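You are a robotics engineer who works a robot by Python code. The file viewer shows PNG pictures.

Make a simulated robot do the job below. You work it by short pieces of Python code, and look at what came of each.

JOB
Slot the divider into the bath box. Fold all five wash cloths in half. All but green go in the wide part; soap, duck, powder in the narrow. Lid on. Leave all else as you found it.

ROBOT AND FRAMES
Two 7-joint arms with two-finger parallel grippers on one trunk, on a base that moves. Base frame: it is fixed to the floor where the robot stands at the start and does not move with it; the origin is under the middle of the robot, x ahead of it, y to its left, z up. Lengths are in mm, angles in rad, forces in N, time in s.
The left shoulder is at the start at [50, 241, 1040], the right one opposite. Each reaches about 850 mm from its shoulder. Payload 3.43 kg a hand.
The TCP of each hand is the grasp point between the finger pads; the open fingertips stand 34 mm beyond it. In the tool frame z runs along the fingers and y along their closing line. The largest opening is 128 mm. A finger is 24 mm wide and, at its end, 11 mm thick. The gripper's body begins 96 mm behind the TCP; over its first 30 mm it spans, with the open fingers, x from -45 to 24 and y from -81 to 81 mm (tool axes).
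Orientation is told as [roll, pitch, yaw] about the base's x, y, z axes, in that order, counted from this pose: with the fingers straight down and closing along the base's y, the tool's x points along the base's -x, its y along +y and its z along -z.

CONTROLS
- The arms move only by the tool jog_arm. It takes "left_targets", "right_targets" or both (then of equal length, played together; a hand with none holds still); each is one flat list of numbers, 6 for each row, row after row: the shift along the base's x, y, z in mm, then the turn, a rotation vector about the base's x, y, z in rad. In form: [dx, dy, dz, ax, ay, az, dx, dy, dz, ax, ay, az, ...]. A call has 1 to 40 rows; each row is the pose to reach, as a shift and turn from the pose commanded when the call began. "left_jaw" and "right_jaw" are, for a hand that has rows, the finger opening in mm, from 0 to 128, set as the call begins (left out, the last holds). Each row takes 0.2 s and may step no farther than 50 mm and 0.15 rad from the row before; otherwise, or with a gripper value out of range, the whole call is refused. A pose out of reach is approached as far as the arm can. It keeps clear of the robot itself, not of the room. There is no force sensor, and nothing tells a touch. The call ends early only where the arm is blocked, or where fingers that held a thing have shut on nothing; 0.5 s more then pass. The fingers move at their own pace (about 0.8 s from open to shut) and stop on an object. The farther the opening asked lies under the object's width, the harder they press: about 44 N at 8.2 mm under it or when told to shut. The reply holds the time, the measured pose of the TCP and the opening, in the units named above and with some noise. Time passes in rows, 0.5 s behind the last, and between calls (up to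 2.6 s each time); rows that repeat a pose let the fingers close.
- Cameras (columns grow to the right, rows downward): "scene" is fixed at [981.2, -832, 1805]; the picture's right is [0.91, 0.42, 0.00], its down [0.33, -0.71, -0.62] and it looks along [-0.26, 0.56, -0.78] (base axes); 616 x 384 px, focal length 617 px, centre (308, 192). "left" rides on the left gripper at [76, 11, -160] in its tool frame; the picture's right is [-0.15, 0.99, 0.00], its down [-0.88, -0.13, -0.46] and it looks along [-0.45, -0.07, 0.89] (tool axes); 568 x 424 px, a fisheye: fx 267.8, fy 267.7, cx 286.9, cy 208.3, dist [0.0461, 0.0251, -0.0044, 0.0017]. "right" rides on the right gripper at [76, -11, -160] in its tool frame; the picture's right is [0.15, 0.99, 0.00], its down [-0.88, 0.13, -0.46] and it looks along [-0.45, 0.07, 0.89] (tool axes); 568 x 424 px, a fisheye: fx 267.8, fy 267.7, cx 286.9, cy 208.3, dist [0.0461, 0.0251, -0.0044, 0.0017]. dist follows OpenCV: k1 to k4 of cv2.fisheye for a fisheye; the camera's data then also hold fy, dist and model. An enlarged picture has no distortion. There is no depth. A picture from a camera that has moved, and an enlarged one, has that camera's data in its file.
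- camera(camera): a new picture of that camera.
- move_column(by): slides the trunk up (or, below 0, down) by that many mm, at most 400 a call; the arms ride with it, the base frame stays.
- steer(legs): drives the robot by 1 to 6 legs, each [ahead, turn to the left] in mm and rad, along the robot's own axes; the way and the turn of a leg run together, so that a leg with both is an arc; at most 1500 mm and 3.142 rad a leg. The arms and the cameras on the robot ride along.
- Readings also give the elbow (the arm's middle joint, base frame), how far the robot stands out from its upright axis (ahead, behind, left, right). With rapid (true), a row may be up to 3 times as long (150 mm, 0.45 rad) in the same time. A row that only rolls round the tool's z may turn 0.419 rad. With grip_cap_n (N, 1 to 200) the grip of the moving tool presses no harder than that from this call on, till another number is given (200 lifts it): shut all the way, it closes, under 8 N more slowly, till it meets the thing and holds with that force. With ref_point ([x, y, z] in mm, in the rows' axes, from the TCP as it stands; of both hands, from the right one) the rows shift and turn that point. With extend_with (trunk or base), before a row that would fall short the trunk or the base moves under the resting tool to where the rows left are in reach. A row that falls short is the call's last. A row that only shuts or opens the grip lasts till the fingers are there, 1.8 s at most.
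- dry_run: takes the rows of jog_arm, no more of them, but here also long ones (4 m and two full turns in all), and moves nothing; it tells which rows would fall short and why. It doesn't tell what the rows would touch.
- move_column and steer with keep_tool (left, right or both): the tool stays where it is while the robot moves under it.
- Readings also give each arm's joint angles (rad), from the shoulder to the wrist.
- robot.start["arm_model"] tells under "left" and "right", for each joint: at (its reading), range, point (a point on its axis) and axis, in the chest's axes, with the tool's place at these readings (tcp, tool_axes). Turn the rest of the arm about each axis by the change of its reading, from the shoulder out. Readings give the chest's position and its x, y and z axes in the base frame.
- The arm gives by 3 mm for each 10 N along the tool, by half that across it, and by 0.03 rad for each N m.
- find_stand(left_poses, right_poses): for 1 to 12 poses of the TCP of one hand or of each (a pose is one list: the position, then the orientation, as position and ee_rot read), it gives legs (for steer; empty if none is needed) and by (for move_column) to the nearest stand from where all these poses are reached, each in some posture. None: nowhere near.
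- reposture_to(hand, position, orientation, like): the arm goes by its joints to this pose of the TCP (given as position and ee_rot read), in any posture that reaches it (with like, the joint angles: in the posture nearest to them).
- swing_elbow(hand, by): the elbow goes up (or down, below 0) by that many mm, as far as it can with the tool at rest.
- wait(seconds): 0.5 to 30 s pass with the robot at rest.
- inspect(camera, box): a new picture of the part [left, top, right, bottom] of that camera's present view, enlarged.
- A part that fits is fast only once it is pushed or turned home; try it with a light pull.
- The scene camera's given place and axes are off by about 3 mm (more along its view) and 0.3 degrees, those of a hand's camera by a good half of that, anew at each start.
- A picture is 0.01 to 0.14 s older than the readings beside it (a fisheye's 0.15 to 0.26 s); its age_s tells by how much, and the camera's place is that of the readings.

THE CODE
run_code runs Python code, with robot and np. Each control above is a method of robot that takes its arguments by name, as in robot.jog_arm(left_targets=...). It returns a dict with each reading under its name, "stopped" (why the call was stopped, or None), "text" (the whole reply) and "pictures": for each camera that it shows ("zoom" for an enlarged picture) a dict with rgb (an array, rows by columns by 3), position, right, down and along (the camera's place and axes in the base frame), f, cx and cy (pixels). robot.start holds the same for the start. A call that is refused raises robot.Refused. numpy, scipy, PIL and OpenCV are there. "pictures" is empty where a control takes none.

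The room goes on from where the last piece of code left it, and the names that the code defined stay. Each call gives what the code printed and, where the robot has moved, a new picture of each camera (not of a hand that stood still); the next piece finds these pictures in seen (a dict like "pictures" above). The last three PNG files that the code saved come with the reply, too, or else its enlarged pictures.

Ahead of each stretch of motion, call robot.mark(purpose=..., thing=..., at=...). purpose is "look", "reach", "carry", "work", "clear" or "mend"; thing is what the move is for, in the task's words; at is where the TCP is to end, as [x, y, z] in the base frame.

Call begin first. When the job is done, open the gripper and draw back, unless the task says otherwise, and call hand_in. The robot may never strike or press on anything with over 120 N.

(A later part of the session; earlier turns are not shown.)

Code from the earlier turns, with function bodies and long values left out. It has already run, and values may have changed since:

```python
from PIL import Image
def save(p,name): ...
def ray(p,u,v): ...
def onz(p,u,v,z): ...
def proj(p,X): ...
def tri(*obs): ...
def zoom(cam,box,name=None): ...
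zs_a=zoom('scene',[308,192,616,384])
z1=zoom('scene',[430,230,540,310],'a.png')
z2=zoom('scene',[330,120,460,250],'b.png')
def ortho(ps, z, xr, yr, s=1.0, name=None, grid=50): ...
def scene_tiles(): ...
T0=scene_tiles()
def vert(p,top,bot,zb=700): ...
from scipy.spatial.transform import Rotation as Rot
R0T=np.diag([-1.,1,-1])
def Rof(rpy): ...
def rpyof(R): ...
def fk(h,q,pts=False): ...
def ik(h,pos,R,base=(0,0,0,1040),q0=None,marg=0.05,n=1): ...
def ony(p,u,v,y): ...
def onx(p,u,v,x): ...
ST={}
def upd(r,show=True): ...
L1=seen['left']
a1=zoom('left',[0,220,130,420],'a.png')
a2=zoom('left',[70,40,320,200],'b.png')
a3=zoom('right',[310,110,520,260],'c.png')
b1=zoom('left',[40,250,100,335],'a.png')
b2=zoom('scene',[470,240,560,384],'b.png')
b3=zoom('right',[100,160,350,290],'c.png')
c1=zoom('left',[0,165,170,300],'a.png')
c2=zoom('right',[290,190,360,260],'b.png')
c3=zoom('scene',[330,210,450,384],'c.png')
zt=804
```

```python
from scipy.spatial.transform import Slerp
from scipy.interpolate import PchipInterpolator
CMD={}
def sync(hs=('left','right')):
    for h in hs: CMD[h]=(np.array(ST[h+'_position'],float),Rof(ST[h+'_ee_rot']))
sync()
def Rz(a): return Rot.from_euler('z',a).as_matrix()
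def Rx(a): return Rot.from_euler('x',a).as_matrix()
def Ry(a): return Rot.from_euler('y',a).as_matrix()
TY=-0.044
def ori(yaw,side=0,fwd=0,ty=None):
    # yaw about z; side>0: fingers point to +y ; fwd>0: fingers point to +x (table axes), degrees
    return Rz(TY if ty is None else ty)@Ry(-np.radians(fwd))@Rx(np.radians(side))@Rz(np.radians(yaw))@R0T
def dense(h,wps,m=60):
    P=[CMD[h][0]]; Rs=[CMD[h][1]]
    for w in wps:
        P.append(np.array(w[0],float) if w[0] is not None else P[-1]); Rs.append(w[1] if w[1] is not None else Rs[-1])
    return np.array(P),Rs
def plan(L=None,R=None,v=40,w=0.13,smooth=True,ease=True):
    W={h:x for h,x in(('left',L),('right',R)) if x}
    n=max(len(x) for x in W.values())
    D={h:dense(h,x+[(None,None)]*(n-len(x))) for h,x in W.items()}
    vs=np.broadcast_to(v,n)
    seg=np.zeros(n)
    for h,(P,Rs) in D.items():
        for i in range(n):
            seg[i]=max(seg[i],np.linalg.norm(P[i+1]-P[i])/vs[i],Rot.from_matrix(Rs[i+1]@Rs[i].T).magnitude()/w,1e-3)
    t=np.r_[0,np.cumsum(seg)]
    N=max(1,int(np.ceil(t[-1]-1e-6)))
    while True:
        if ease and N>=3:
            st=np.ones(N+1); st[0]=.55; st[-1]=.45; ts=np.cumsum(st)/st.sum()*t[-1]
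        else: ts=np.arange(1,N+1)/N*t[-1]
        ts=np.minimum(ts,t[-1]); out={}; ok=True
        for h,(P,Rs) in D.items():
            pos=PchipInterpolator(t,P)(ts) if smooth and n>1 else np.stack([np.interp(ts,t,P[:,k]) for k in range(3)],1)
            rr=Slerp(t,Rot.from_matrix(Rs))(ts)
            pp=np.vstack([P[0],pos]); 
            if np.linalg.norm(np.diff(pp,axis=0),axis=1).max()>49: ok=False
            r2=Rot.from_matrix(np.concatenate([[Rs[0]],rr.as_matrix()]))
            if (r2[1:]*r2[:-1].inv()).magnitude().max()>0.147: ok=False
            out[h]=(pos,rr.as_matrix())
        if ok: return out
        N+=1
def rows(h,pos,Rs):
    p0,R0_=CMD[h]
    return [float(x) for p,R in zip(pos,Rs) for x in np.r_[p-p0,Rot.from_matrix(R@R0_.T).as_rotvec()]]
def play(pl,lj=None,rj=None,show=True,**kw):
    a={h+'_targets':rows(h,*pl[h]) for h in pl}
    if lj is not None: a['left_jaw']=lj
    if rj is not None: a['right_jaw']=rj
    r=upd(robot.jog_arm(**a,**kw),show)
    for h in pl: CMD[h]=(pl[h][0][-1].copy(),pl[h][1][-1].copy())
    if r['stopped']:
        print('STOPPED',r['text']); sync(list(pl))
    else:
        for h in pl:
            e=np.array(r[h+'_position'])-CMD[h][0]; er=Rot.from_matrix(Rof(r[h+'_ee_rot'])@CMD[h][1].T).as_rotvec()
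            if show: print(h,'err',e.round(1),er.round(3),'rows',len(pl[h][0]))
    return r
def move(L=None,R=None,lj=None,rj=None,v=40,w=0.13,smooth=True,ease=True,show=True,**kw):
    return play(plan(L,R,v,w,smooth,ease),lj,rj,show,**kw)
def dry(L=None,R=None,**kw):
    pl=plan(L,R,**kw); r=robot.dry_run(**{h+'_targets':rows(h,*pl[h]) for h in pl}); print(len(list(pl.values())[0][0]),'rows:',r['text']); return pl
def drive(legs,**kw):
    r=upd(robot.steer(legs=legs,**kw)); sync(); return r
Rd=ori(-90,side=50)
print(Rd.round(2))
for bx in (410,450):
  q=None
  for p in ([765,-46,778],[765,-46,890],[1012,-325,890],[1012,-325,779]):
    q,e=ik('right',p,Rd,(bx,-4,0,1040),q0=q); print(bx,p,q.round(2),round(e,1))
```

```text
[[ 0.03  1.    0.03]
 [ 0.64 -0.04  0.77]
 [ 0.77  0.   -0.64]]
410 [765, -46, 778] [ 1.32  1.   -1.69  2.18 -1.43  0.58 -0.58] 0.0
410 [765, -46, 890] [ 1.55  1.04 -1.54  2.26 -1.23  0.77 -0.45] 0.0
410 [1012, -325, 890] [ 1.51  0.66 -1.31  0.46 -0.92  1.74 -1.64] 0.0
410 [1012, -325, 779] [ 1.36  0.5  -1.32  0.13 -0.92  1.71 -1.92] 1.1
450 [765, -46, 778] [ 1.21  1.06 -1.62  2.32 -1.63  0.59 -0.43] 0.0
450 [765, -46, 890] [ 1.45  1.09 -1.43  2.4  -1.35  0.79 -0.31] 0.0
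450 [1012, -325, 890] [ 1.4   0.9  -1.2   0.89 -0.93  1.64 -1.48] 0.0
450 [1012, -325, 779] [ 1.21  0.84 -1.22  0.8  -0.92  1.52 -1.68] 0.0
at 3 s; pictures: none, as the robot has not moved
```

```python
robot.mark(purpose='reach',thing='divider',at=[766,-46,778])
drive([[42,0]])
G=np.array([765.8,-46,778.]); pre=G-78*Rd[:,2]
Lw=[([830,340,950],ori(90))]; Rw=[(pre,Rd)]
pl=dry(Lw,Rw)
```

```text
stopped: stopped in leg 1: the robot was blocked (the scanner: something stands in the base's way); the commanded pose is now the measured one | t 5.7
left [852.1, 153.5, 934.9] [0.0, 0.0, 0.011] open 128.1 q [1.836, 0.684, -1.471, 1.864, -1.292, 1.763, -1.923] elb [730.0, 421.0, 1108.0]
right [769.9, -177.1, 932.0] [0.0, 0.0, 0.011] open 128.1 q [1.923, 0.862, -1.482, 2.201, -1.173, 1.717, -1.765] elb [698.0, -464.0, 1117.0]
base [439.8, -5.9, 0.015] chest [440.4, -3.2, 1040.1]
15 rows: every row is in reach
at 6 s; pictures: scene, right, left
```

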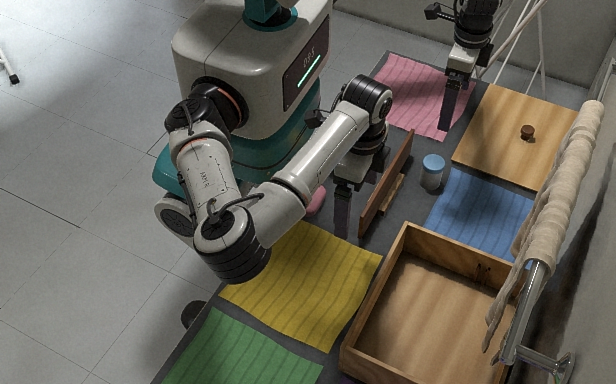

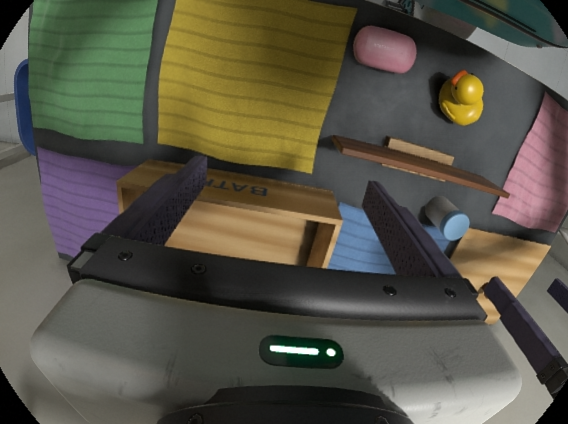

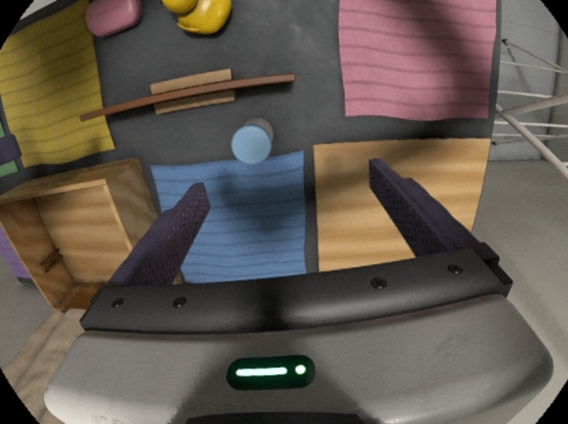

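```python
L2=seen['left'];R2=seen['right']
def tiles(cam,nx=4,ny=2,y1=300):
    ps=[]; W=568
    for i in range(nx):
        for j in range(ny):
            ps.append(zoom(cam,[max(i*W/nx-4,0),max(j*y1/ny-4,0),min((i+1)*W/nx+4,W),min((j+1)*y1/ny+4,424)]))
    return ps
TL2=tiles('left');TR2=tiles('right')
zL2a=zoom('left',[60,50,320,170]); zR2a=zoom('right',[315,100,525,240]); zL2s=zoom('left',[25,235,95,320]); zL2t=zoom('left',[0,270,140,424])
r=play(pl,lj=64,rj=44)
save(zL2a,'a.png');save(zR2a,'b.png');save(zL2s,'c.png')
```

```text
stopped: None | t 9.0
left [829.7, 340.1, 949.9] [0.0, 0.005, 1.531] open 63.4 q [1.939, 1.196, -1.531, 1.909, -1.302, 1.88, -0.86] elb [609.0, 521.0, 1089.0]
right [762.7, -105.7, 828.3] [0.004, 0.873, -1.609] open 43.9 q [1.436, 1.306, -1.67, 2.349, -1.199, 0.695, -0.759] elb [595.0, -537.0, 1025.0]
base [439.8, -5.9, 0.015] chest [440.4, -3.2, 1040.1]
left err [-0.3  0.1 -0.1] [-0.005  0.     0.004] rows 15
right err [-0.5 -0.   0.2] [ 0.    -0.003  0.003] rows 15
at 9 s; pictures: scene, right, left, a.png, b.png, c.png
```

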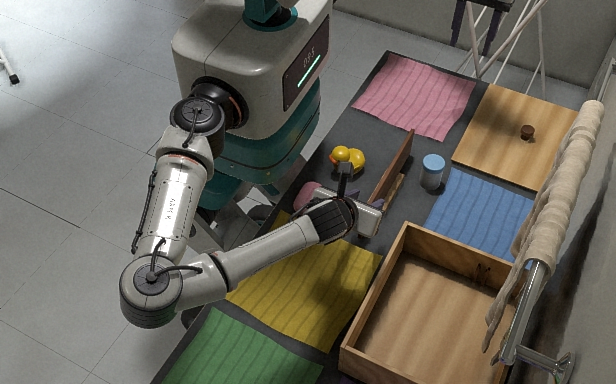

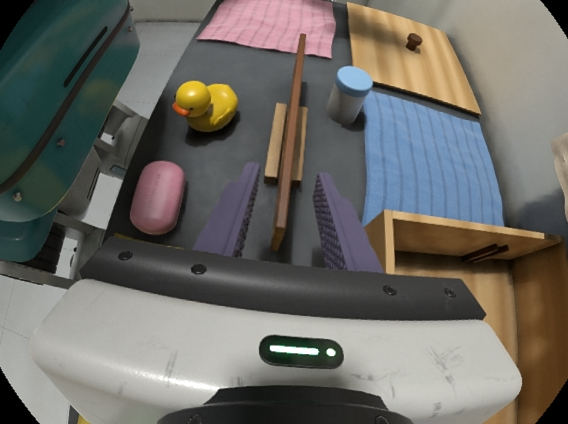

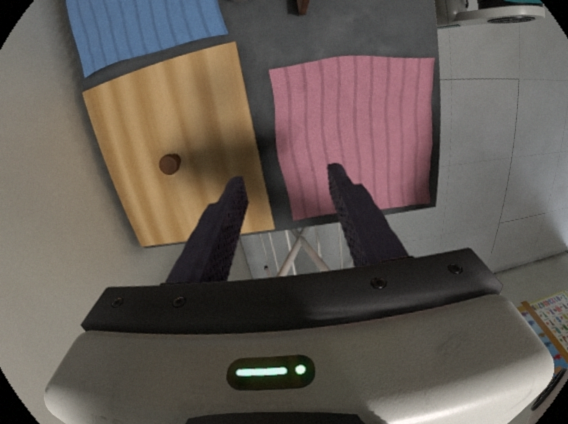

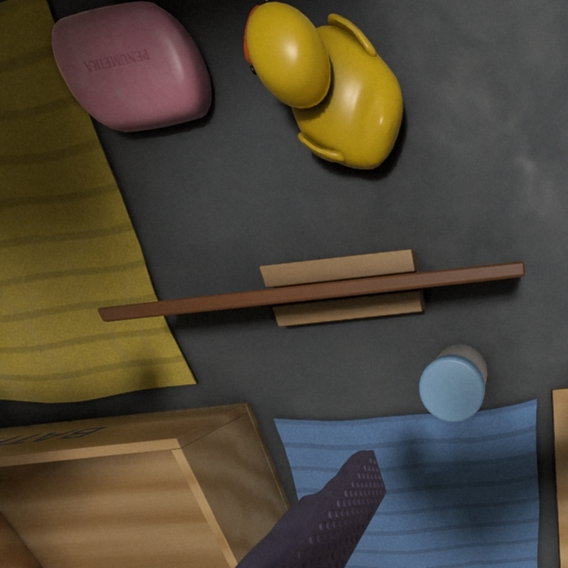

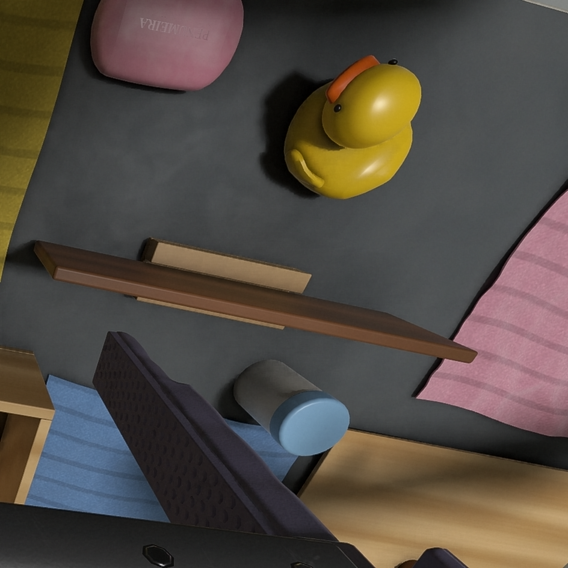

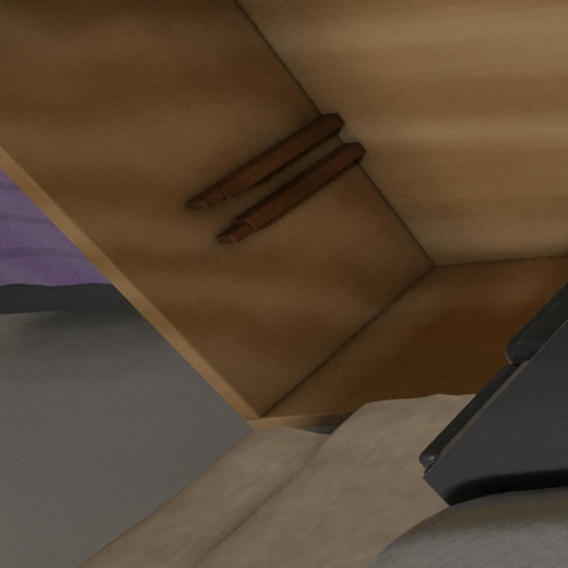

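```python
R3=seen['right'];L3=seen['left'];TL3=tiles('left')
d1=zoom('right',[250,190,320,260],'a.png'); d2=zoom('right',[270,20,340,90],'b.png'); d3=zoom('right',[370,120,568,300],'c.png')
```

```text
at 9 s; pictures: a.png, b.png, c.png
```

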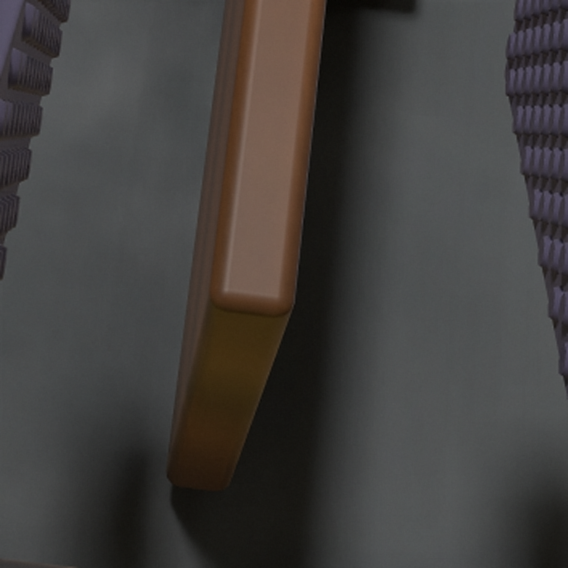

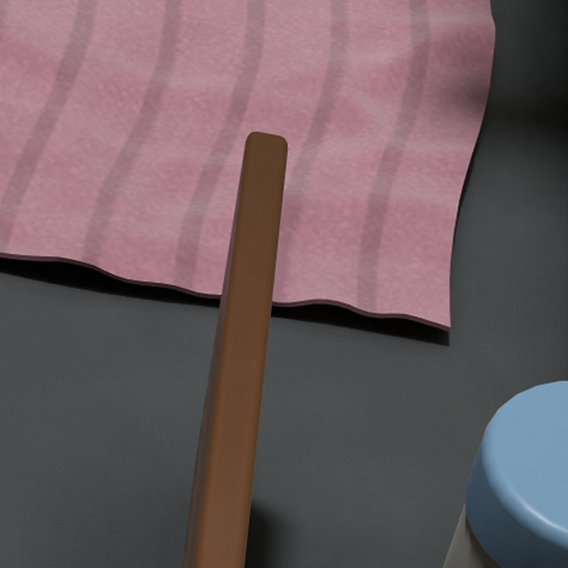

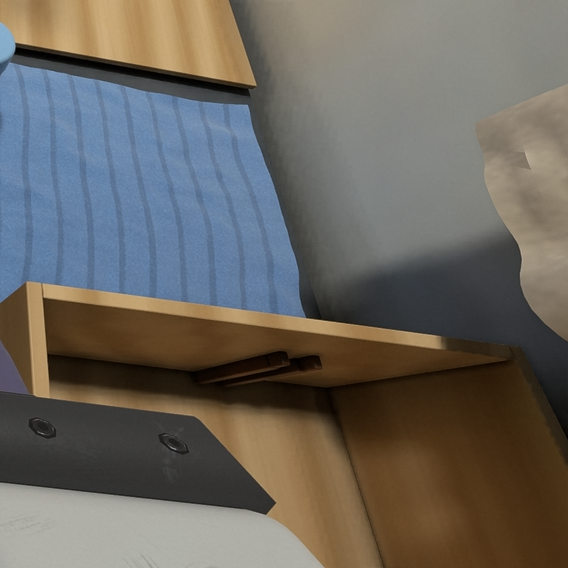

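```python
print('div right end top',tri((d1,252,310),(zL2a,100,315),(zR2a,55,272)), onz(d1,252,308,785))
print('div left end top',tri((d2,267,133),(zL2a,523,270),(zR2a,474,356)), onz(d2,267,134,785))
print('div right end bottom',tri((d1,198,488),(zR2a,34,245)),onz(d1,198,488,704))
print('thick',onz(d1,211,298,785),onz(d1,294,302,785))
for uv in [(477,122),(486,190),(520,255),(522,295),(567,342),(567,85)]:
    print(uv,[onx(d3,*uv,x).round() for x in (1060,1080)])
print('towel left-bottom',tri((d3,477,122),(z1,429,88)),tri((d3,477,122),(b2,337,25)))
print('slot L top',tri((d3,283,358),(z1,282,168)),tri((d3,315,362),(z1,328,187)))
print('box FL top',onz(d3,514,346,801),'NL',onz(d3,27,283,801), tri((d3,27,283),(zL2a,178,439)))
print('blue far left',onz(d3,247,104,704),'lid far right',onz(d3,257,88,718))
e1=zoom('right',[455,230,525,280],'a.png'); e2=zoom('right',[500,100,568,260],'b.png'); e3=zoom('scene',[490,90,616,290],'c.png')
```

```text
div right end top (array([ 762.7, -110.8,  788.1]), [0.3, 0.6, 0.5]) [ 762.794 -109.251  785.   ]
div left end top (array([774.4, 173.3, 784.3]), [0.5, 0.3, 0.7]) [774.761 172.187 785.   ]
div right end bottom (array([ 762.3, -111.6,  714.3]), [0.7, 0.7]) [ 763.026 -108.455  704.   ]
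thick [ 758.573 -108.577  785.   ] [ 767.025 -108.214  785.   ]
(477, 122) [array([1060.,   -5.,  851.]), array([1080.,    6.,  842.])]
(486, 190) [array([1060.,  -38.,  842.]), array([1080.,  -30.,  833.])]
(520, 255) [array([1060.,  -72.,  841.]), array([1080.,  -66.,  831.])]
(522, 295) [array([1060.,  -90.,  835.]), array([1080.,  -84.,  826.])]
(567, 342) [array([1060., -112.,  840.]), array([1080., -108.,  831.])]
(567, 85) [array([1060.,   -9.,  877.]), array([1080.,    2.,  870.])]
towel left-bottom (array([1048.9,  -46.2,  835.3]), [39.6, 39.6]) (array([1051.4,  -45.5,  833.8]), [40.4, 40.4])
slot L top (array([1014.2, -105.8,  764.5]), [0.1, 0.1]) (array([1033.7, -106.7,  764.6]), [0.0, 0.0])
box FL top [1107.279 -100.294  801.   ] NL [846.577 -91.688 801.   ] (array([848.7, -91.1, 799.7]), [1.3, 1.3])
blue far left [1133.406  159.37   704.   ] lid far right [1131.148  164.653  718.   ]
at 9 s; pictures: a.png, b.png, c.png
```

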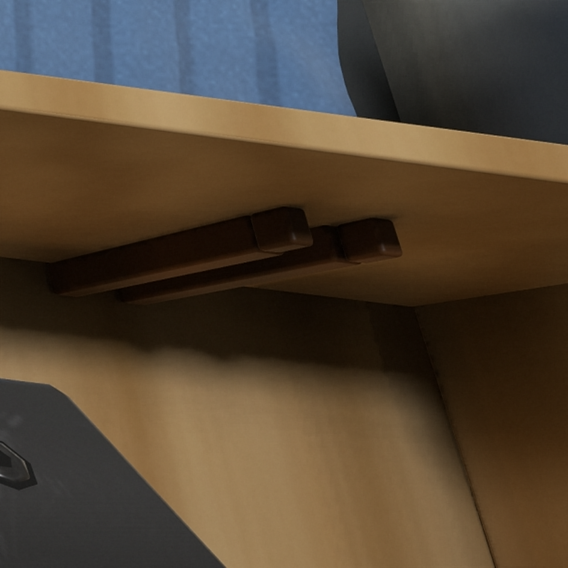

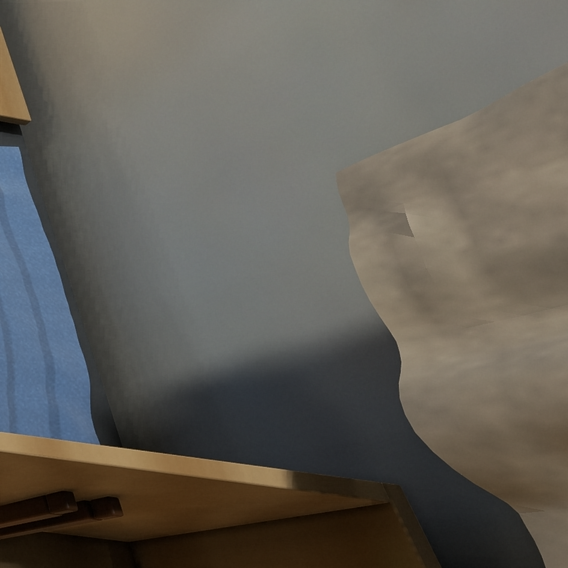

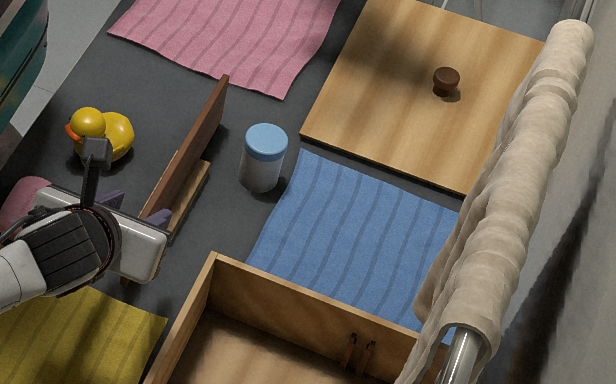

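```python
robot.mark(purpose='reach',thing='divider',at=[766,-46,778])
G=np.array([765.8,-46,778.])
r=move(R=[(G,Rd)],v=35)
r=move(R=[(G,Rd)],rj=0)
print(r['right_opening'])
g1=zoom('right',[250,20,340,260],'a.png')
```

```text
stopped: None | t 10.3
left [829.7, 339.8, 950.1] [0.0, 0.003, 1.529] open 63.4 q [1.937, 1.196, -1.532, 1.911, -1.304, 1.878, -0.862] elb [609.0, 521.0, 1090.0]
right [765.6, -45.5, 777.6] [-0.002, 0.873, -1.616] open 43.9 q [1.379, 1.047, -1.801, 2.29, -1.555, 0.51, -0.461] elb [663.0, -501.0, 1004.0]
base [439.8, -5.9, 0.015] chest [440.4, -3.2, 1041.5]
right err [-0.2  0.5 -0.4] [0.    0.001 0.   ] rows 4
stopped: None | t 11.2
left [829.7, 339.8, 950.1] [0.0, 0.005, 1.529] open 63.4 q [1.937, 1.196, -1.532, 1.911, -1.304, 1.878, -0.862] elb [609.0, 521.0, 1090.0]
right [765.8, -46.0, 777.6] [-0.002, 0.871, -1.616] open 8.4 q [1.377, 1.049, -1.799, 2.29, -1.552, 0.511, -0.464] elb [662.0, -501.0, 1004.0]
base [439.8, -5.9, 0.015] chest [440.4, -3.2, 1041.5]
right err [ 0.   0.  -0.4] [-0.002  0.001  0.   ] rows 1
8.4
at 11 s; pictures: scene, right, a.png
```

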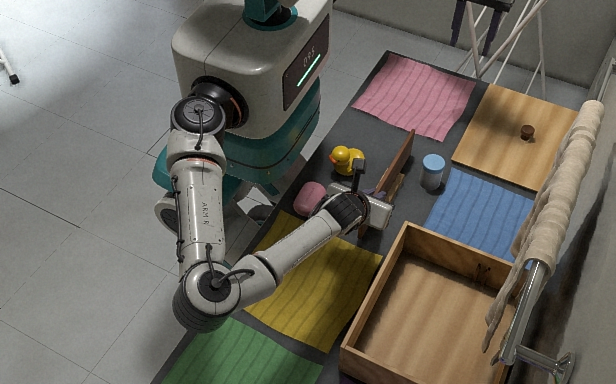

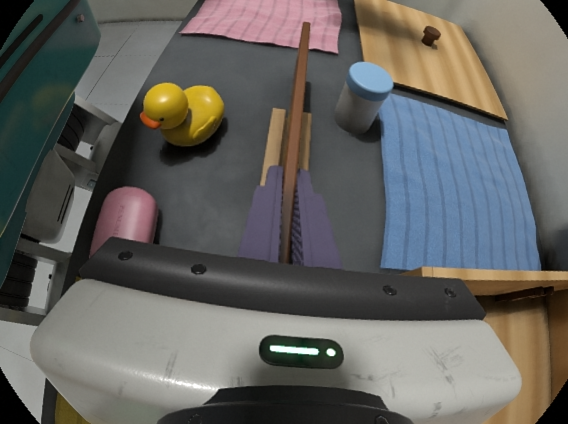

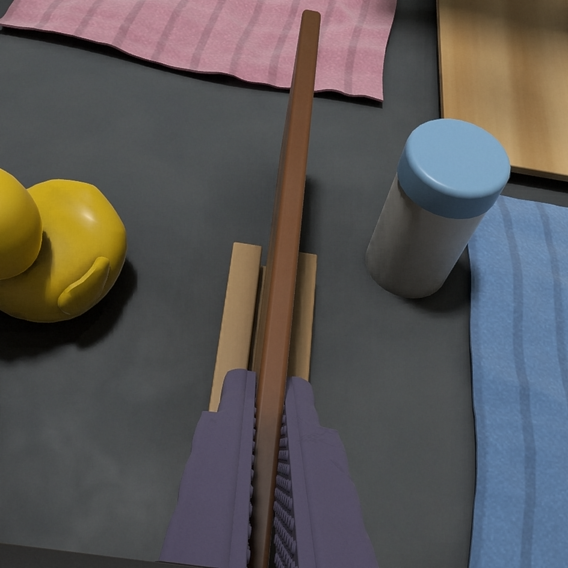

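```python
robot.mark(purpose='carry',thing='divider',at=[1015,-325,780])
r=move(R=[(G+[0,0,45],Rd),(G+[8,-30,108],Rd),([835,-285,895],Rd)],v=[25,35,45])
h1=zoom('right',[400,150,568,330],'a.png'); h2=zoom('right',[250,20,340,260],'b.png'); h3=zoom('scene',[330,130,530,300],'c.png')
```

```text
stopped: None | t 14.1
left [829.8, 339.9, 950.0] [0.0, 0.005, 1.529] open 63.4 q [1.939, 1.194, -1.531, 1.909, -1.304, 1.88, -0.862] elb [609.0, 521.0, 1089.0]
right [834.8, -285.8, 895.1] [-0.003, 0.869, -1.618] open 8.4 q [1.492, 1.494, -1.468, 1.84, -0.745, 1.29, -1.285] elb [539.0, -551.0, 1039.0]
base [439.8, -5.9, 0.015] chest [440.5, -3.2, 1040.7]
right err [-0.2 -0.8  0.1] [-0.004  0.002 -0.001] rows 12
at 14 s; pictures: scene, right, a.png, b.png, c.png
```

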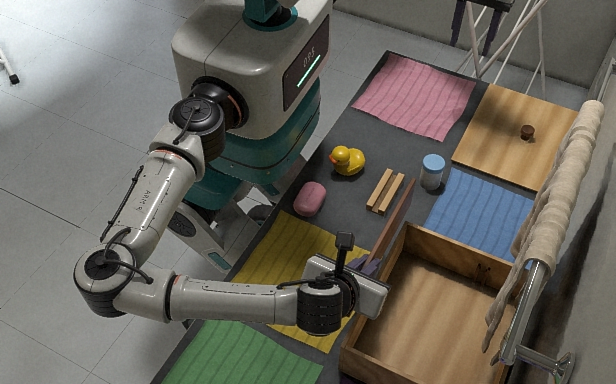

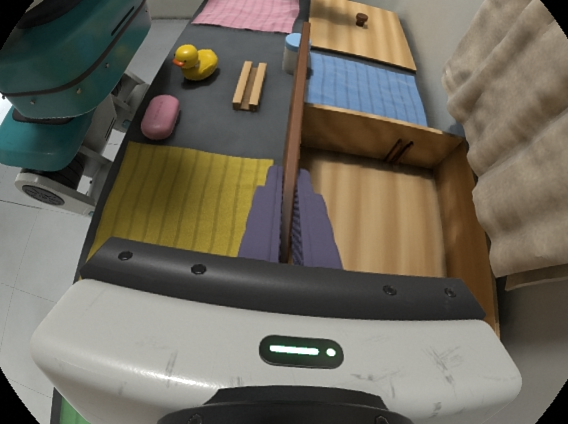

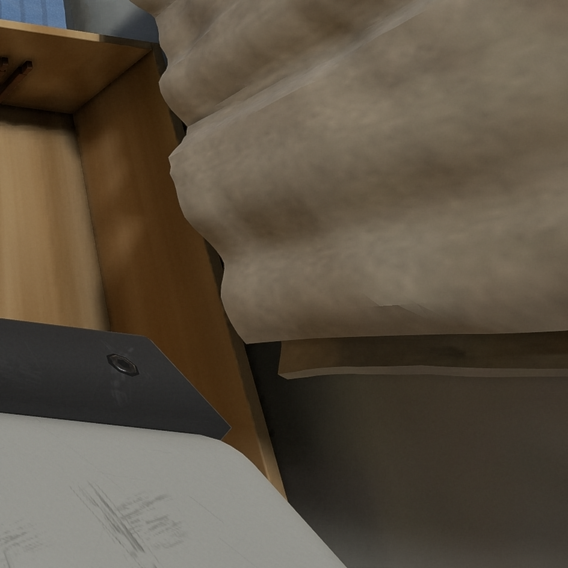

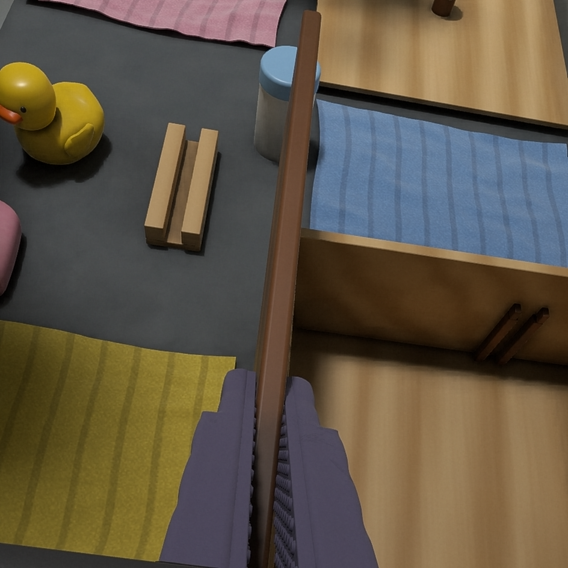

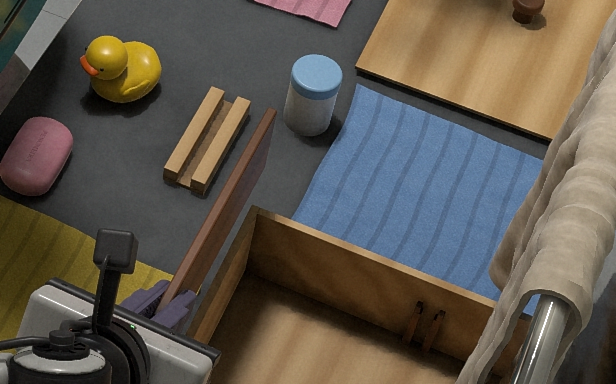

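```python
R4=seen['right']
print('towel front corner',tri((h1,243,343),(zs_a,352,322)),'back',tri((h1,282,376),(zs_a,368,346)))
print('towel bottom pts',[onz(h1,*uv,838).round() for uv in [(222,300),(222,265),(180,200),(168,160),(186,125),(160,80),(158,20)]])
i1=zoom('right',[375,125,425,175],'a.png'); i2=zoom('right',[290,85,480,200],'b.png'); i3=zoom('right',[420,125,510,340],'c.png')
```

```text
towel front corner (array([1063.6, -323.7,  841.8]), [0.8, 0.8]) back (array([1081. , -337.5,  839.9]), [0.8, 0.8])
towel bottom pts [array([1063., -303.,  838.]), array([1069., -285.,  838.]), array([1055., -250.,  838.]), array([1055., -226.,  838.]), array([1073., -201.,  838.]), array([1065., -170.,  838.]), array([1076., -121.,  838.])]
at 14 s; pictures: a.png, b.png, c.png
```

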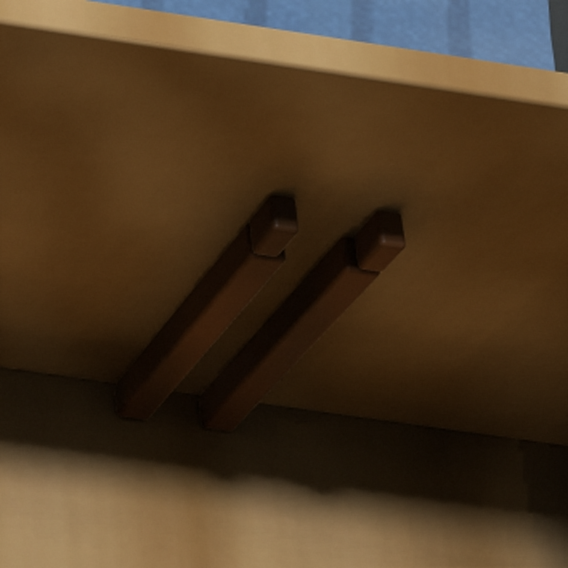

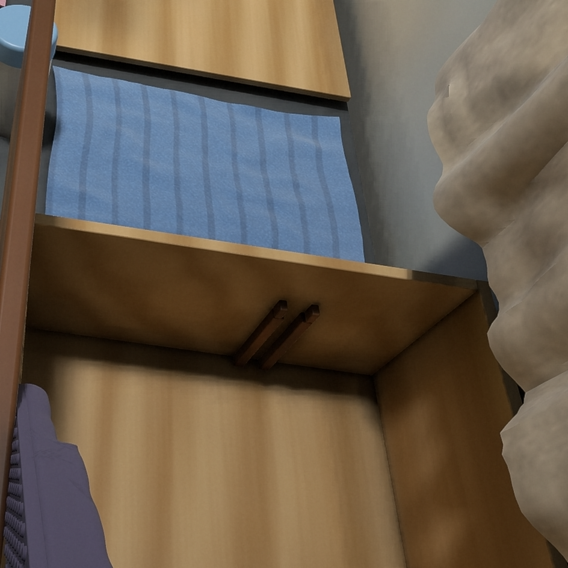

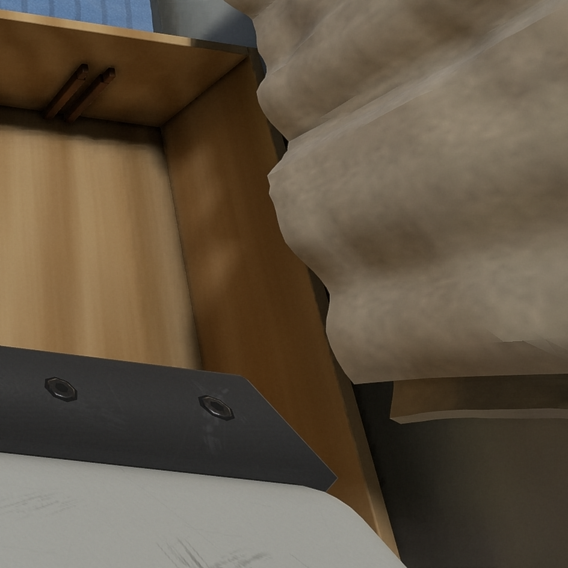

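```python
print('rail1 top centre',tri((i1,284,207),(e1,302,224)),'rail2',tri((i1,391,224),(e1,392,236)))
print('rail1 bottom front',tri((i1,135,419),(e1,66,295)))
print('inner FL top',tri((i2,478,290),(d3,511,359)),'floor FL',tri((i2,375,376),(d3,330,390)))
for z in (799,801):
    A=onz(i2,36,224,z);B=onz(i2,478,290,z); print(z,A,B,(B-A)[1]/(B-A)[0])
A=onz(i2,30,330,708);B=onz(i2,375,376,708); print(A,B,(B-A)[1]/(B-A)[0])
A=onz(i3,162,127,708);B=onz(i3,202,368,708); print('back floor',A,B,(B-A)[0]/(B-A)[1])
A=onz(i3,249,55,800);B=onz(i3,393,545,800); print('back top',A,B,(B-A)[0]/(B-A)[1])
def intool(X,h='right'): return Rof(ST[h+'_ee_rot']).T@(np.array(X)-ST[h+'_position'])
print('div left end now',onz(h2,311,12,785+117.5), tri((h2,311,12),(h3,273,109)))
print('right wall inner (left cam)',onz(zL2s,260,416,800),onz(zL2s,435,266,708),[ony(zL2s,*uv,-390).round(1) for uv in[(195,204),(226,238)]])
```

```text
rail1 top centre (array([1014.3, -105.9,  766. ]), [0.1, 0.1]) rail2 (array([1034.3, -106.9,  766.1]), [0.2, 0.2])
rail1 bottom front (array([1017.4, -109.3,  701.5]), [0.1, 0.1])
inner FL top (array([1114.4, -104.9,  794.2]), [0.2, 0.2]) floor FL (array([1114.5, -107.2,  704.9]), [0.2, 0.2])
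799 [ 858.636 -101.356  799.   ] [1109.279 -109.243  799.   ] -0.03146523375158566
801 [ 858.341 -103.348  801.   ] [1107.032 -111.173  801.   ] -0.031465233751585664
[ 870.513 -102.824  708.   ] [1112.166 -109.2    708.   ] -0.026387953677846767
back floor [1112.258 -108.582  708.   ] [1104.59  -300.784  708.   ] 0.03989565143710135
back top [1108.399 -109.981  800.   ] [1106.769 -389.442  800.   ] 0.005833063150776315
div left end now [844.053 -69.935 902.5  ] (array([845.1, -61.8, 897.9]), [0.4, 0.4])
right wall inner (left cam) [1103.384 -398.795  800.   ] [1105.753 -400.742  708.   ] [array([1003.6, -390. ,  771.6]), array([1023.6, -390. ,  771.6])]
at 14 s; pictures: none, as the robot has not moved
```

```python
Rd2=ori(-90,side=50,ty=-0.041)
H=np.array([1015.6,-323,884])
pl=dry(R=[([930,-320,895],Rd2),(H,Rd2)],v=[40,30])
r=play(pl)
j1=zoom('right',[260,10,350,130],'a.png'); j2=zoom('scene',[440,215,530,300],'b.png'); j3=zoom('scene',[400,260,616,384],'c.png')
```

```text
7 rows: every row is in reach
stopped: None | t 15.9
left [829.8, 339.7, 950.1] [0.0, 0.003, 1.527] open 63.4 q [1.937, 1.194, -1.525, 1.909, -1.304, 1.881, -0.86] elb [609.0, 520.0, 1088.0]
right [1015.6, -322.7, 883.9] [-0.003, 0.869, -1.618] open 8.4 q [1.543, 0.871, -1.522, 0.806, -0.735, 1.587, -1.571] elb [710.0, -466.0, 1035.0]
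base [439.8, -5.9, 0.015] chest [440.4, -3.3, 1040.0]
right err [-0.   0.3 -0.1] [-0.004  0.002 -0.004] rows 7
at 16 s; pictures: scene, right, a.png, b.png, c.png
```

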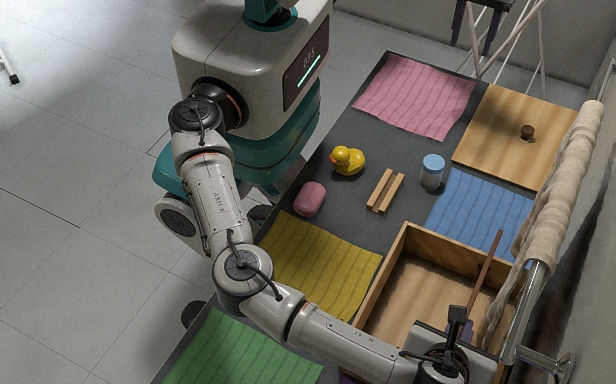

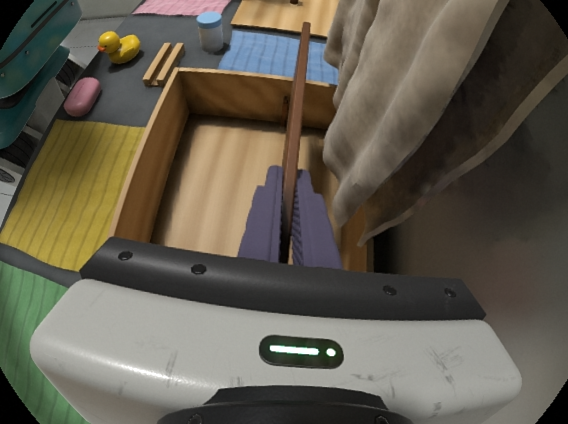

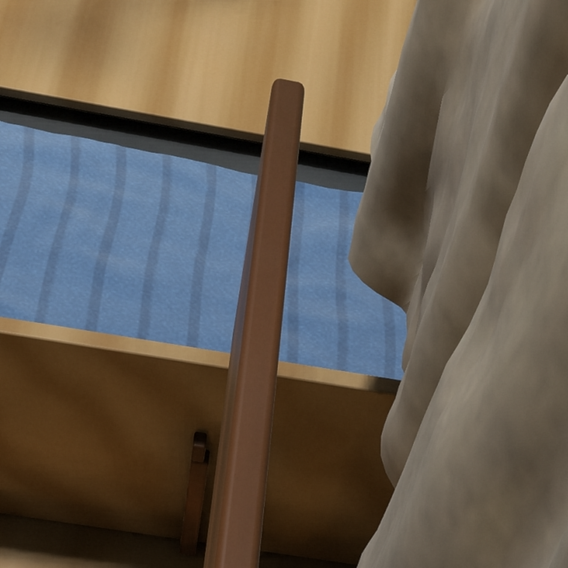

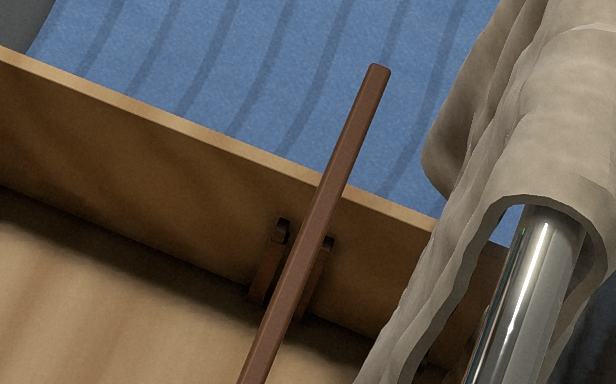

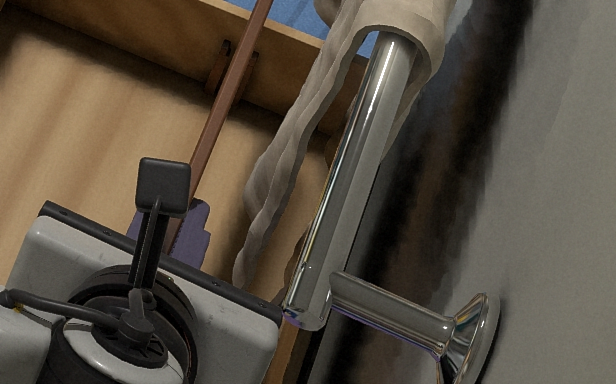

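```python
R5=seen['right']
print('rail1 top 3 views',tri((i1,284,207),(e1,302,224),(j1,200,440)))
print('rail tops scene',onz(j2,283,225,766),onz(j2,329,243,766))
print('div left top: scene+right',tri((j1,289,81),(j2,381,65)))
print('  on z', onz(j1,289,81,890.3), onz(j2,381,65,890.3))
print('div mid scene', onz(j2,254,380,891), onz(j3,196,170,892))
print('div mid right', onz(j1,237,565,891))
# wall inner top edge from several cameras
for z in (795,798,801):
    print(z,'R5',onz(j1,229,367,z).round(1),'R4',onz(i2,330,269,z).round(1),'R3',onz(d3,380,339,z).round(1),'scene',onz(j2,316,187,z).round(1))
k1=zoom('right',[165,55,235,125],'a.png');k2=zoom('right',[275,55,325,105],'b.png')
```

```text
rail1 top 3 views (array([1014.6, -105.6,  766. ]), [0.4, 0.2, 0.6])
rail tops scene [1013.877 -106.442  766.   ] [1034.378 -106.903  766.   ]
div left top: scene+right (array([1025.6, -102.6,  889.3]), [0.1, 0.1])
  on z [1025.548 -104.498  890.3  ] [1025.472 -103.372  890.3  ]
div mid scene [1018.116 -263.549  891.   ] [1016.636 -284.939  892.   ]
div mid right [1018.014 -266.173  891.   ]
795 R5 [1022.   -98.7  795. ] R4 [1025.6 -103.4  795. ] R3 [1037.6 -101.   795. ] scene [1020.7 -102.1  795. ]
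798 R5 [1021.7 -102.3  798. ] R4 [1023.2 -106.3  798. ] R3 [1033.1 -102.2  798. ] scene [1020.5 -104.3  798. ]
801 R5 [1021.5 -105.8  801. ] R4 [1020.9 -109.2  801. ] R3 [1028.6 -103.3  801. ] scene [1020.4 -106.5  801. ]
at 16 s; pictures: a.png, b.png
```

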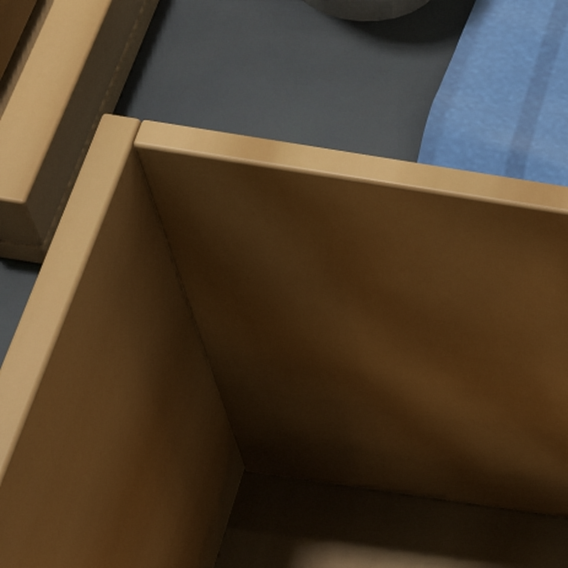

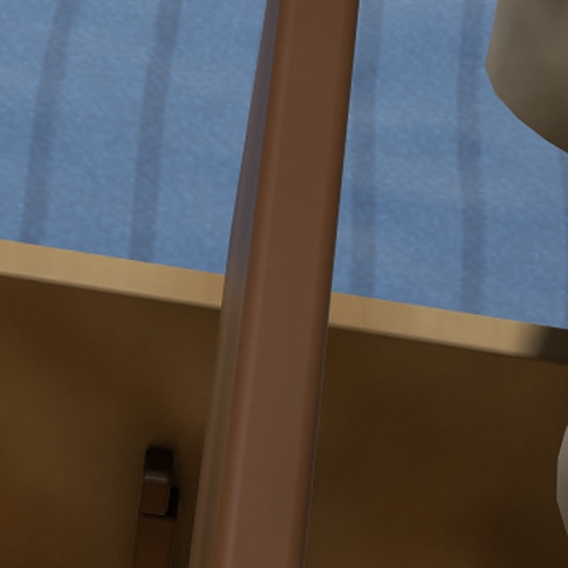

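```python
robot.mark(purpose='work',thing='divider',at=[1015,-324,780])
Rd3=ori(-90,side=50.15,ty=-0.037)
r=move(R=[([1015.4,-324,877],Rd3),([1015.4,-324,848],Rd3)],v=[7,10],smooth=False)
j1b=zoom('right',[260,10,350,130],'a.png'); j2b=zoom('scene',[440,215,530,300],'b.png')
print(proj(j1b,[ST['right_position']+Rof(ST['right_ee_rot'])@(Rof([-0.003,0.869,-1.618]).T@(np.array([1025.5,-104.5,890.3])-[1015.6,-322.7,883.9]))]))
```

```text
stopped: None | t 17.2
left [829.5, 339.8, 950.1] [0.0, 0.005, 1.529] open 63.4 q [1.936, 1.194, -1.525, 1.909, -1.304, 1.881, -0.86] elb [609.0, 520.0, 1088.0]
right [1014.9, -324.7, 849.1] [0.002, 0.897, -1.609] open 8.4 q [1.459, 0.859, -1.506, 0.764, -0.712, 1.566, -1.653] elb [711.0, -463.0, 1017.0]
base [439.8, -5.9, 0.015] chest [440.2, -3.3, 1040.0]
right err [-0.5 -0.7  1.1] [ 0.022 -0.002 -0.003] rows 5
[[288.403  81.364]]
at 17 s; pictures: scene, right, a.png, b.png
```

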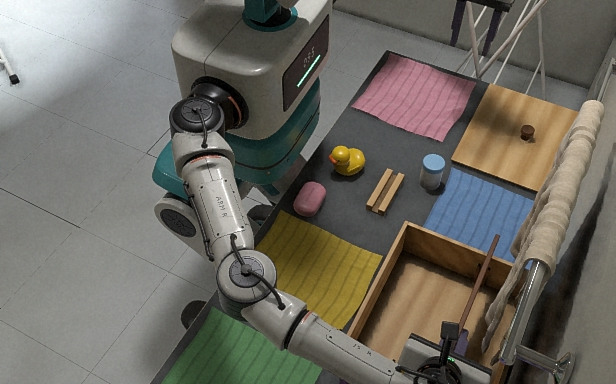

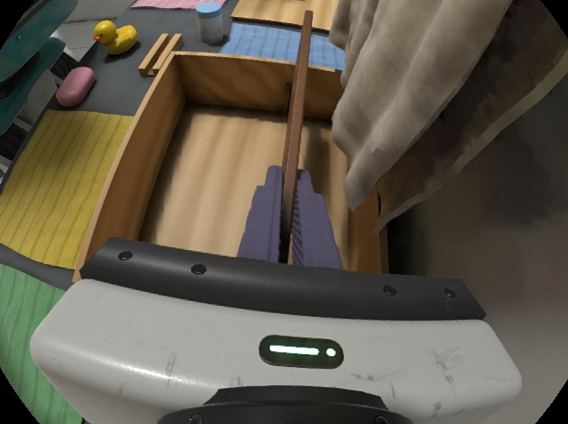

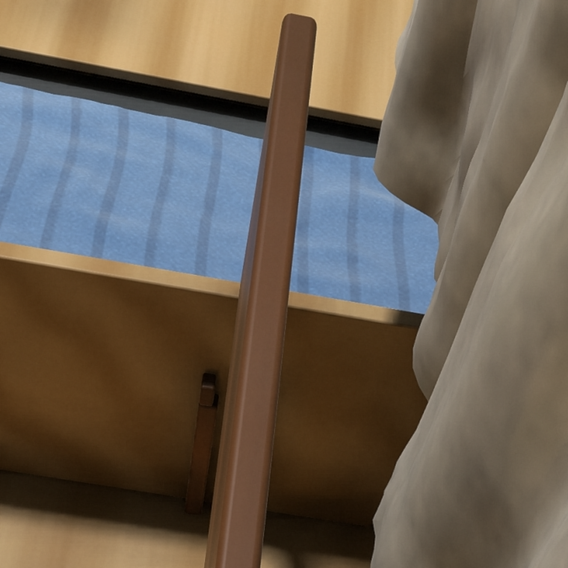

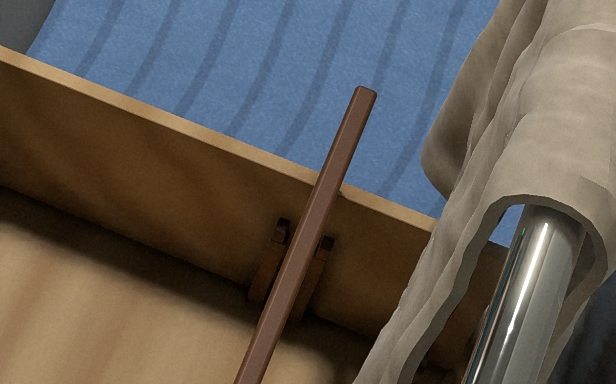

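```python
print('div left top',tri((j1b,300,15),(j2b,366,88)))
print('rail1',onz(j1b,209,381,766))
m1=zoom('scene',[470,235,500,275],'a.png'); m2=zoom('right',[275,40,320,85],'b.png'); m3=zoom('scene',[420,270,520,384],'c.png')
print(Rof(ST['right_ee_rot']), ST['right_position'])
```

```text
div left top (array([1023.6, -105.7,  875.9]), [0.1, 0.1])
rail1 [1013.813 -106.011  766.   ]
[[ 0.024  0.999  0.032]
 [ 0.624 -0.04   0.781]
 [ 0.781  0.001 -0.624]] [1014.9, -324.7, 849.1]
at 17 s; pictures: a.png, b.png, c.png
```

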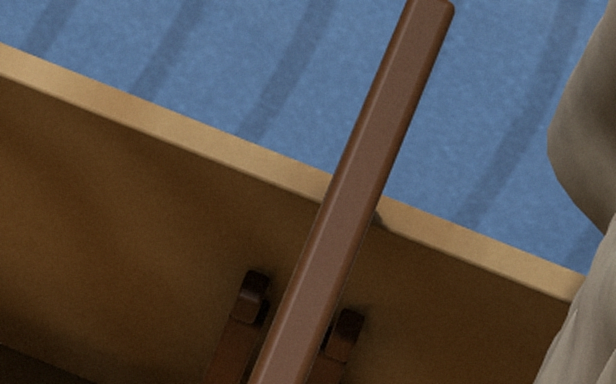

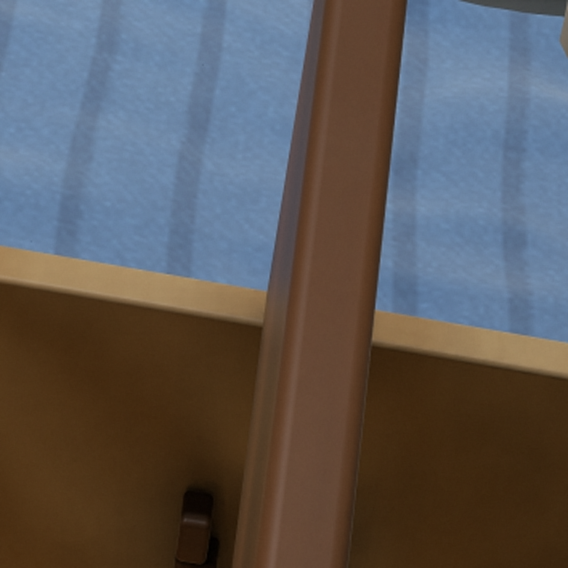

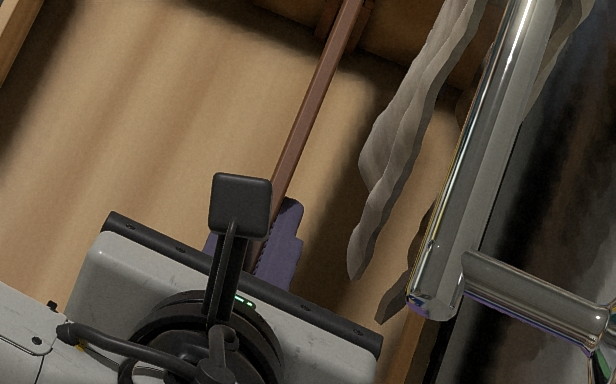

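```python
def rect(ps,z,xr,yr,s): return ortho(ps,z,xr,yr,s,None,grid=10)
A=rect(T0,798,(830,880),(-125,-75),8); B=rect(T0,798,(820,870),(-420,-370),8)
C=rect(T0,783,(750,800),(150,200),8); D=rect(T0,783,(735,785),(-130,-80),8)
Image.fromarray(np.vstack([np.hstack([A,B]),np.hstack([C,D])])).save('a.png')
A=rect(TL2,798,(830,880),(-125,-75),8); B=rect(TL2,798,(820,870),(-420,-370),8)
C=rect(TL2,783,(750,800),(150,200),8); D=rect(TL2,783,(735,785),(-130,-80),8)
Image.fromarray(np.vstack([np.hstack([A,B]),np.hstack([C,D])])).save('b.png')
A=rect(TR2,798,(830,880),(-125,-75),8); B=rect(TR2,798,(820,870),(-420,-370),8)
C=rect(TR2,783,(750,800),(150,200),8); D=rect(TR2,783,(735,785),(-130,-80),8)
Image.fromarray(np.vstack([np.hstack([A,B]),np.hstack([C,D])])).save('c.png')
```

```text
at 17 s; pictures: a.png, b.png, c.png
```

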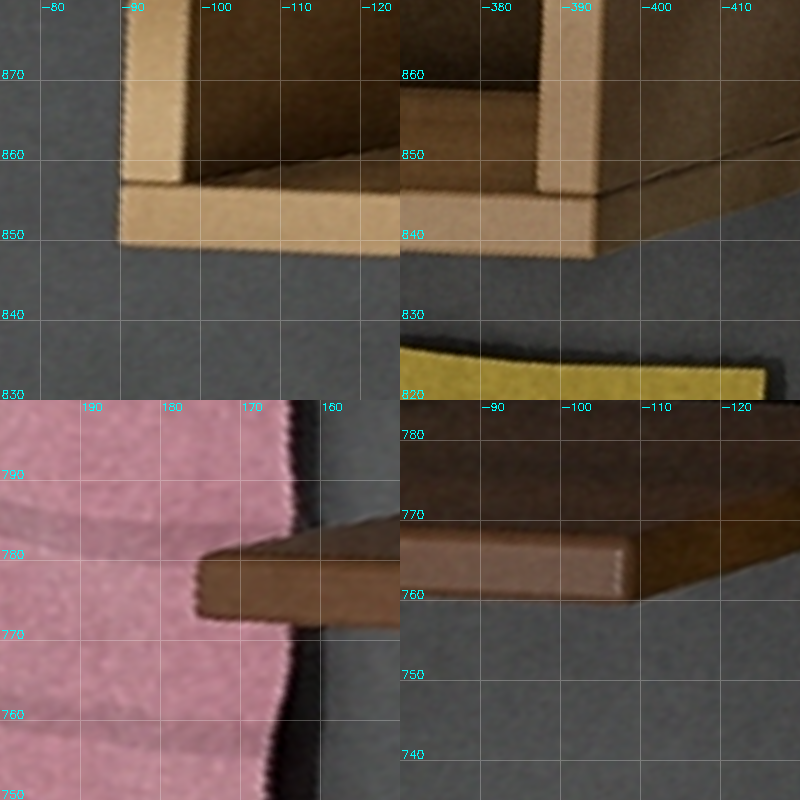

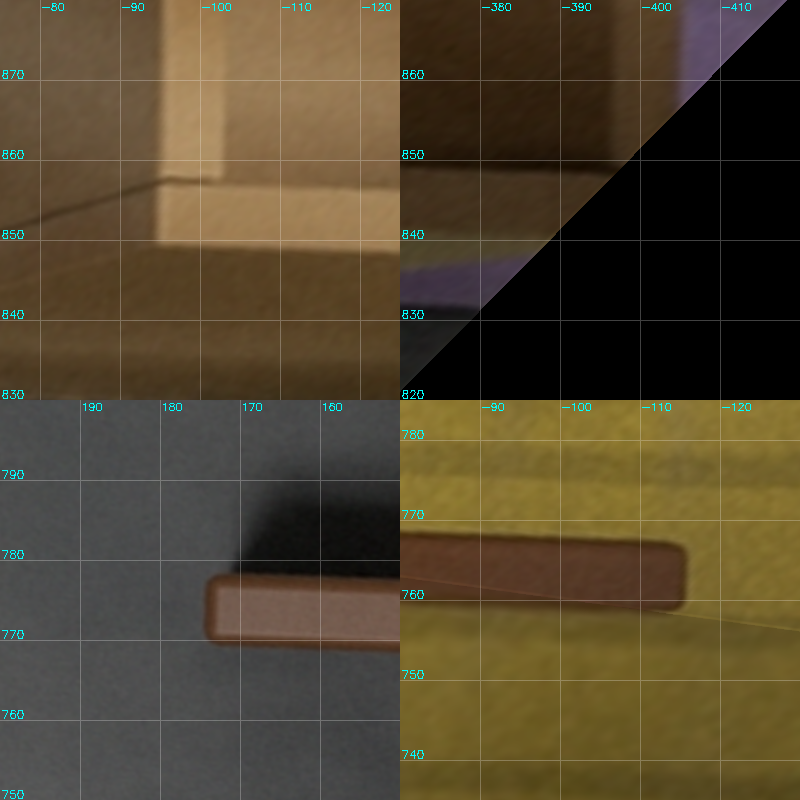

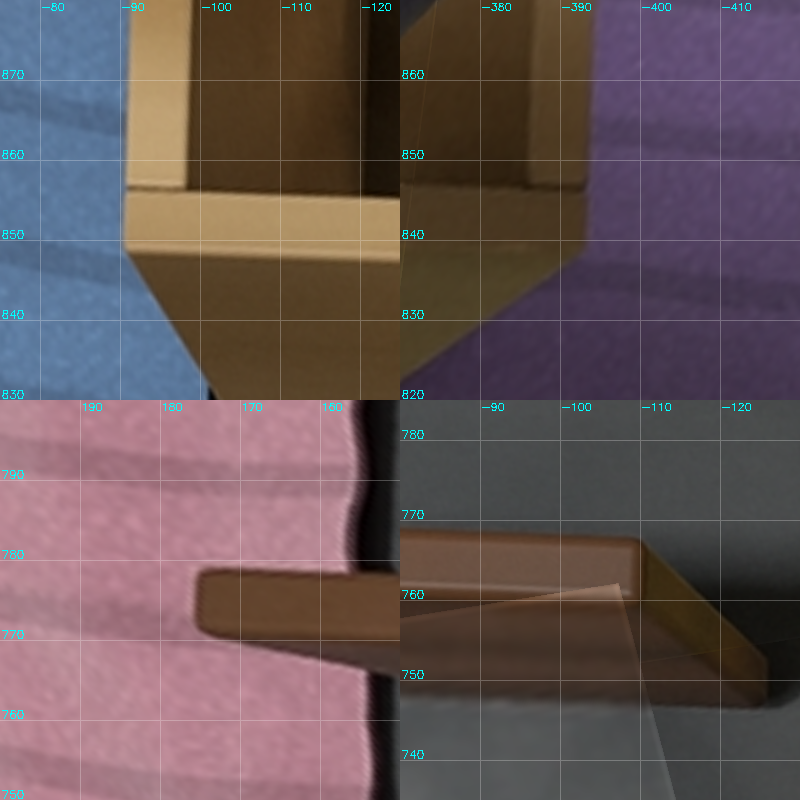

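```python
robot.mark(purpose='mend',thing='divider',at=[1015,-327,877])
Rd4=ori(-90,side=46.0,ty=-0.035)
r=move(R=[([1015.7,-327,877],Rd4)],v=10)
j1c=zoom('right',[260,0,350,120],'a.png'); j2c=zoom('scene',[440,215,530,300],'b.png')
```

```text
stopped: None | t 18.5
left [829.8, 339.8, 950.1] [0.0, 0.003, 1.529] open 63.4 q [1.937, 1.194, -1.525, 1.908, -1.304, 1.883, -0.86] elb [609.0, 520.0, 1088.0]
right [1015.4, -327.0, 876.3] [0.004, 0.799, -1.606] open 8.4 q [1.555, 0.874, -1.531, 0.833, -0.798, 1.573, -1.559] elb [709.0, -467.0, 1037.0]
base [439.8, -5.9, 0.015] chest [440.5, -3.2, 1039.9]
right err [-0.3  0.  -0.7] [-0.004 -0.003 -0.003] rows 4
at 18 s; pictures: scene, right, a.png, b.png
```

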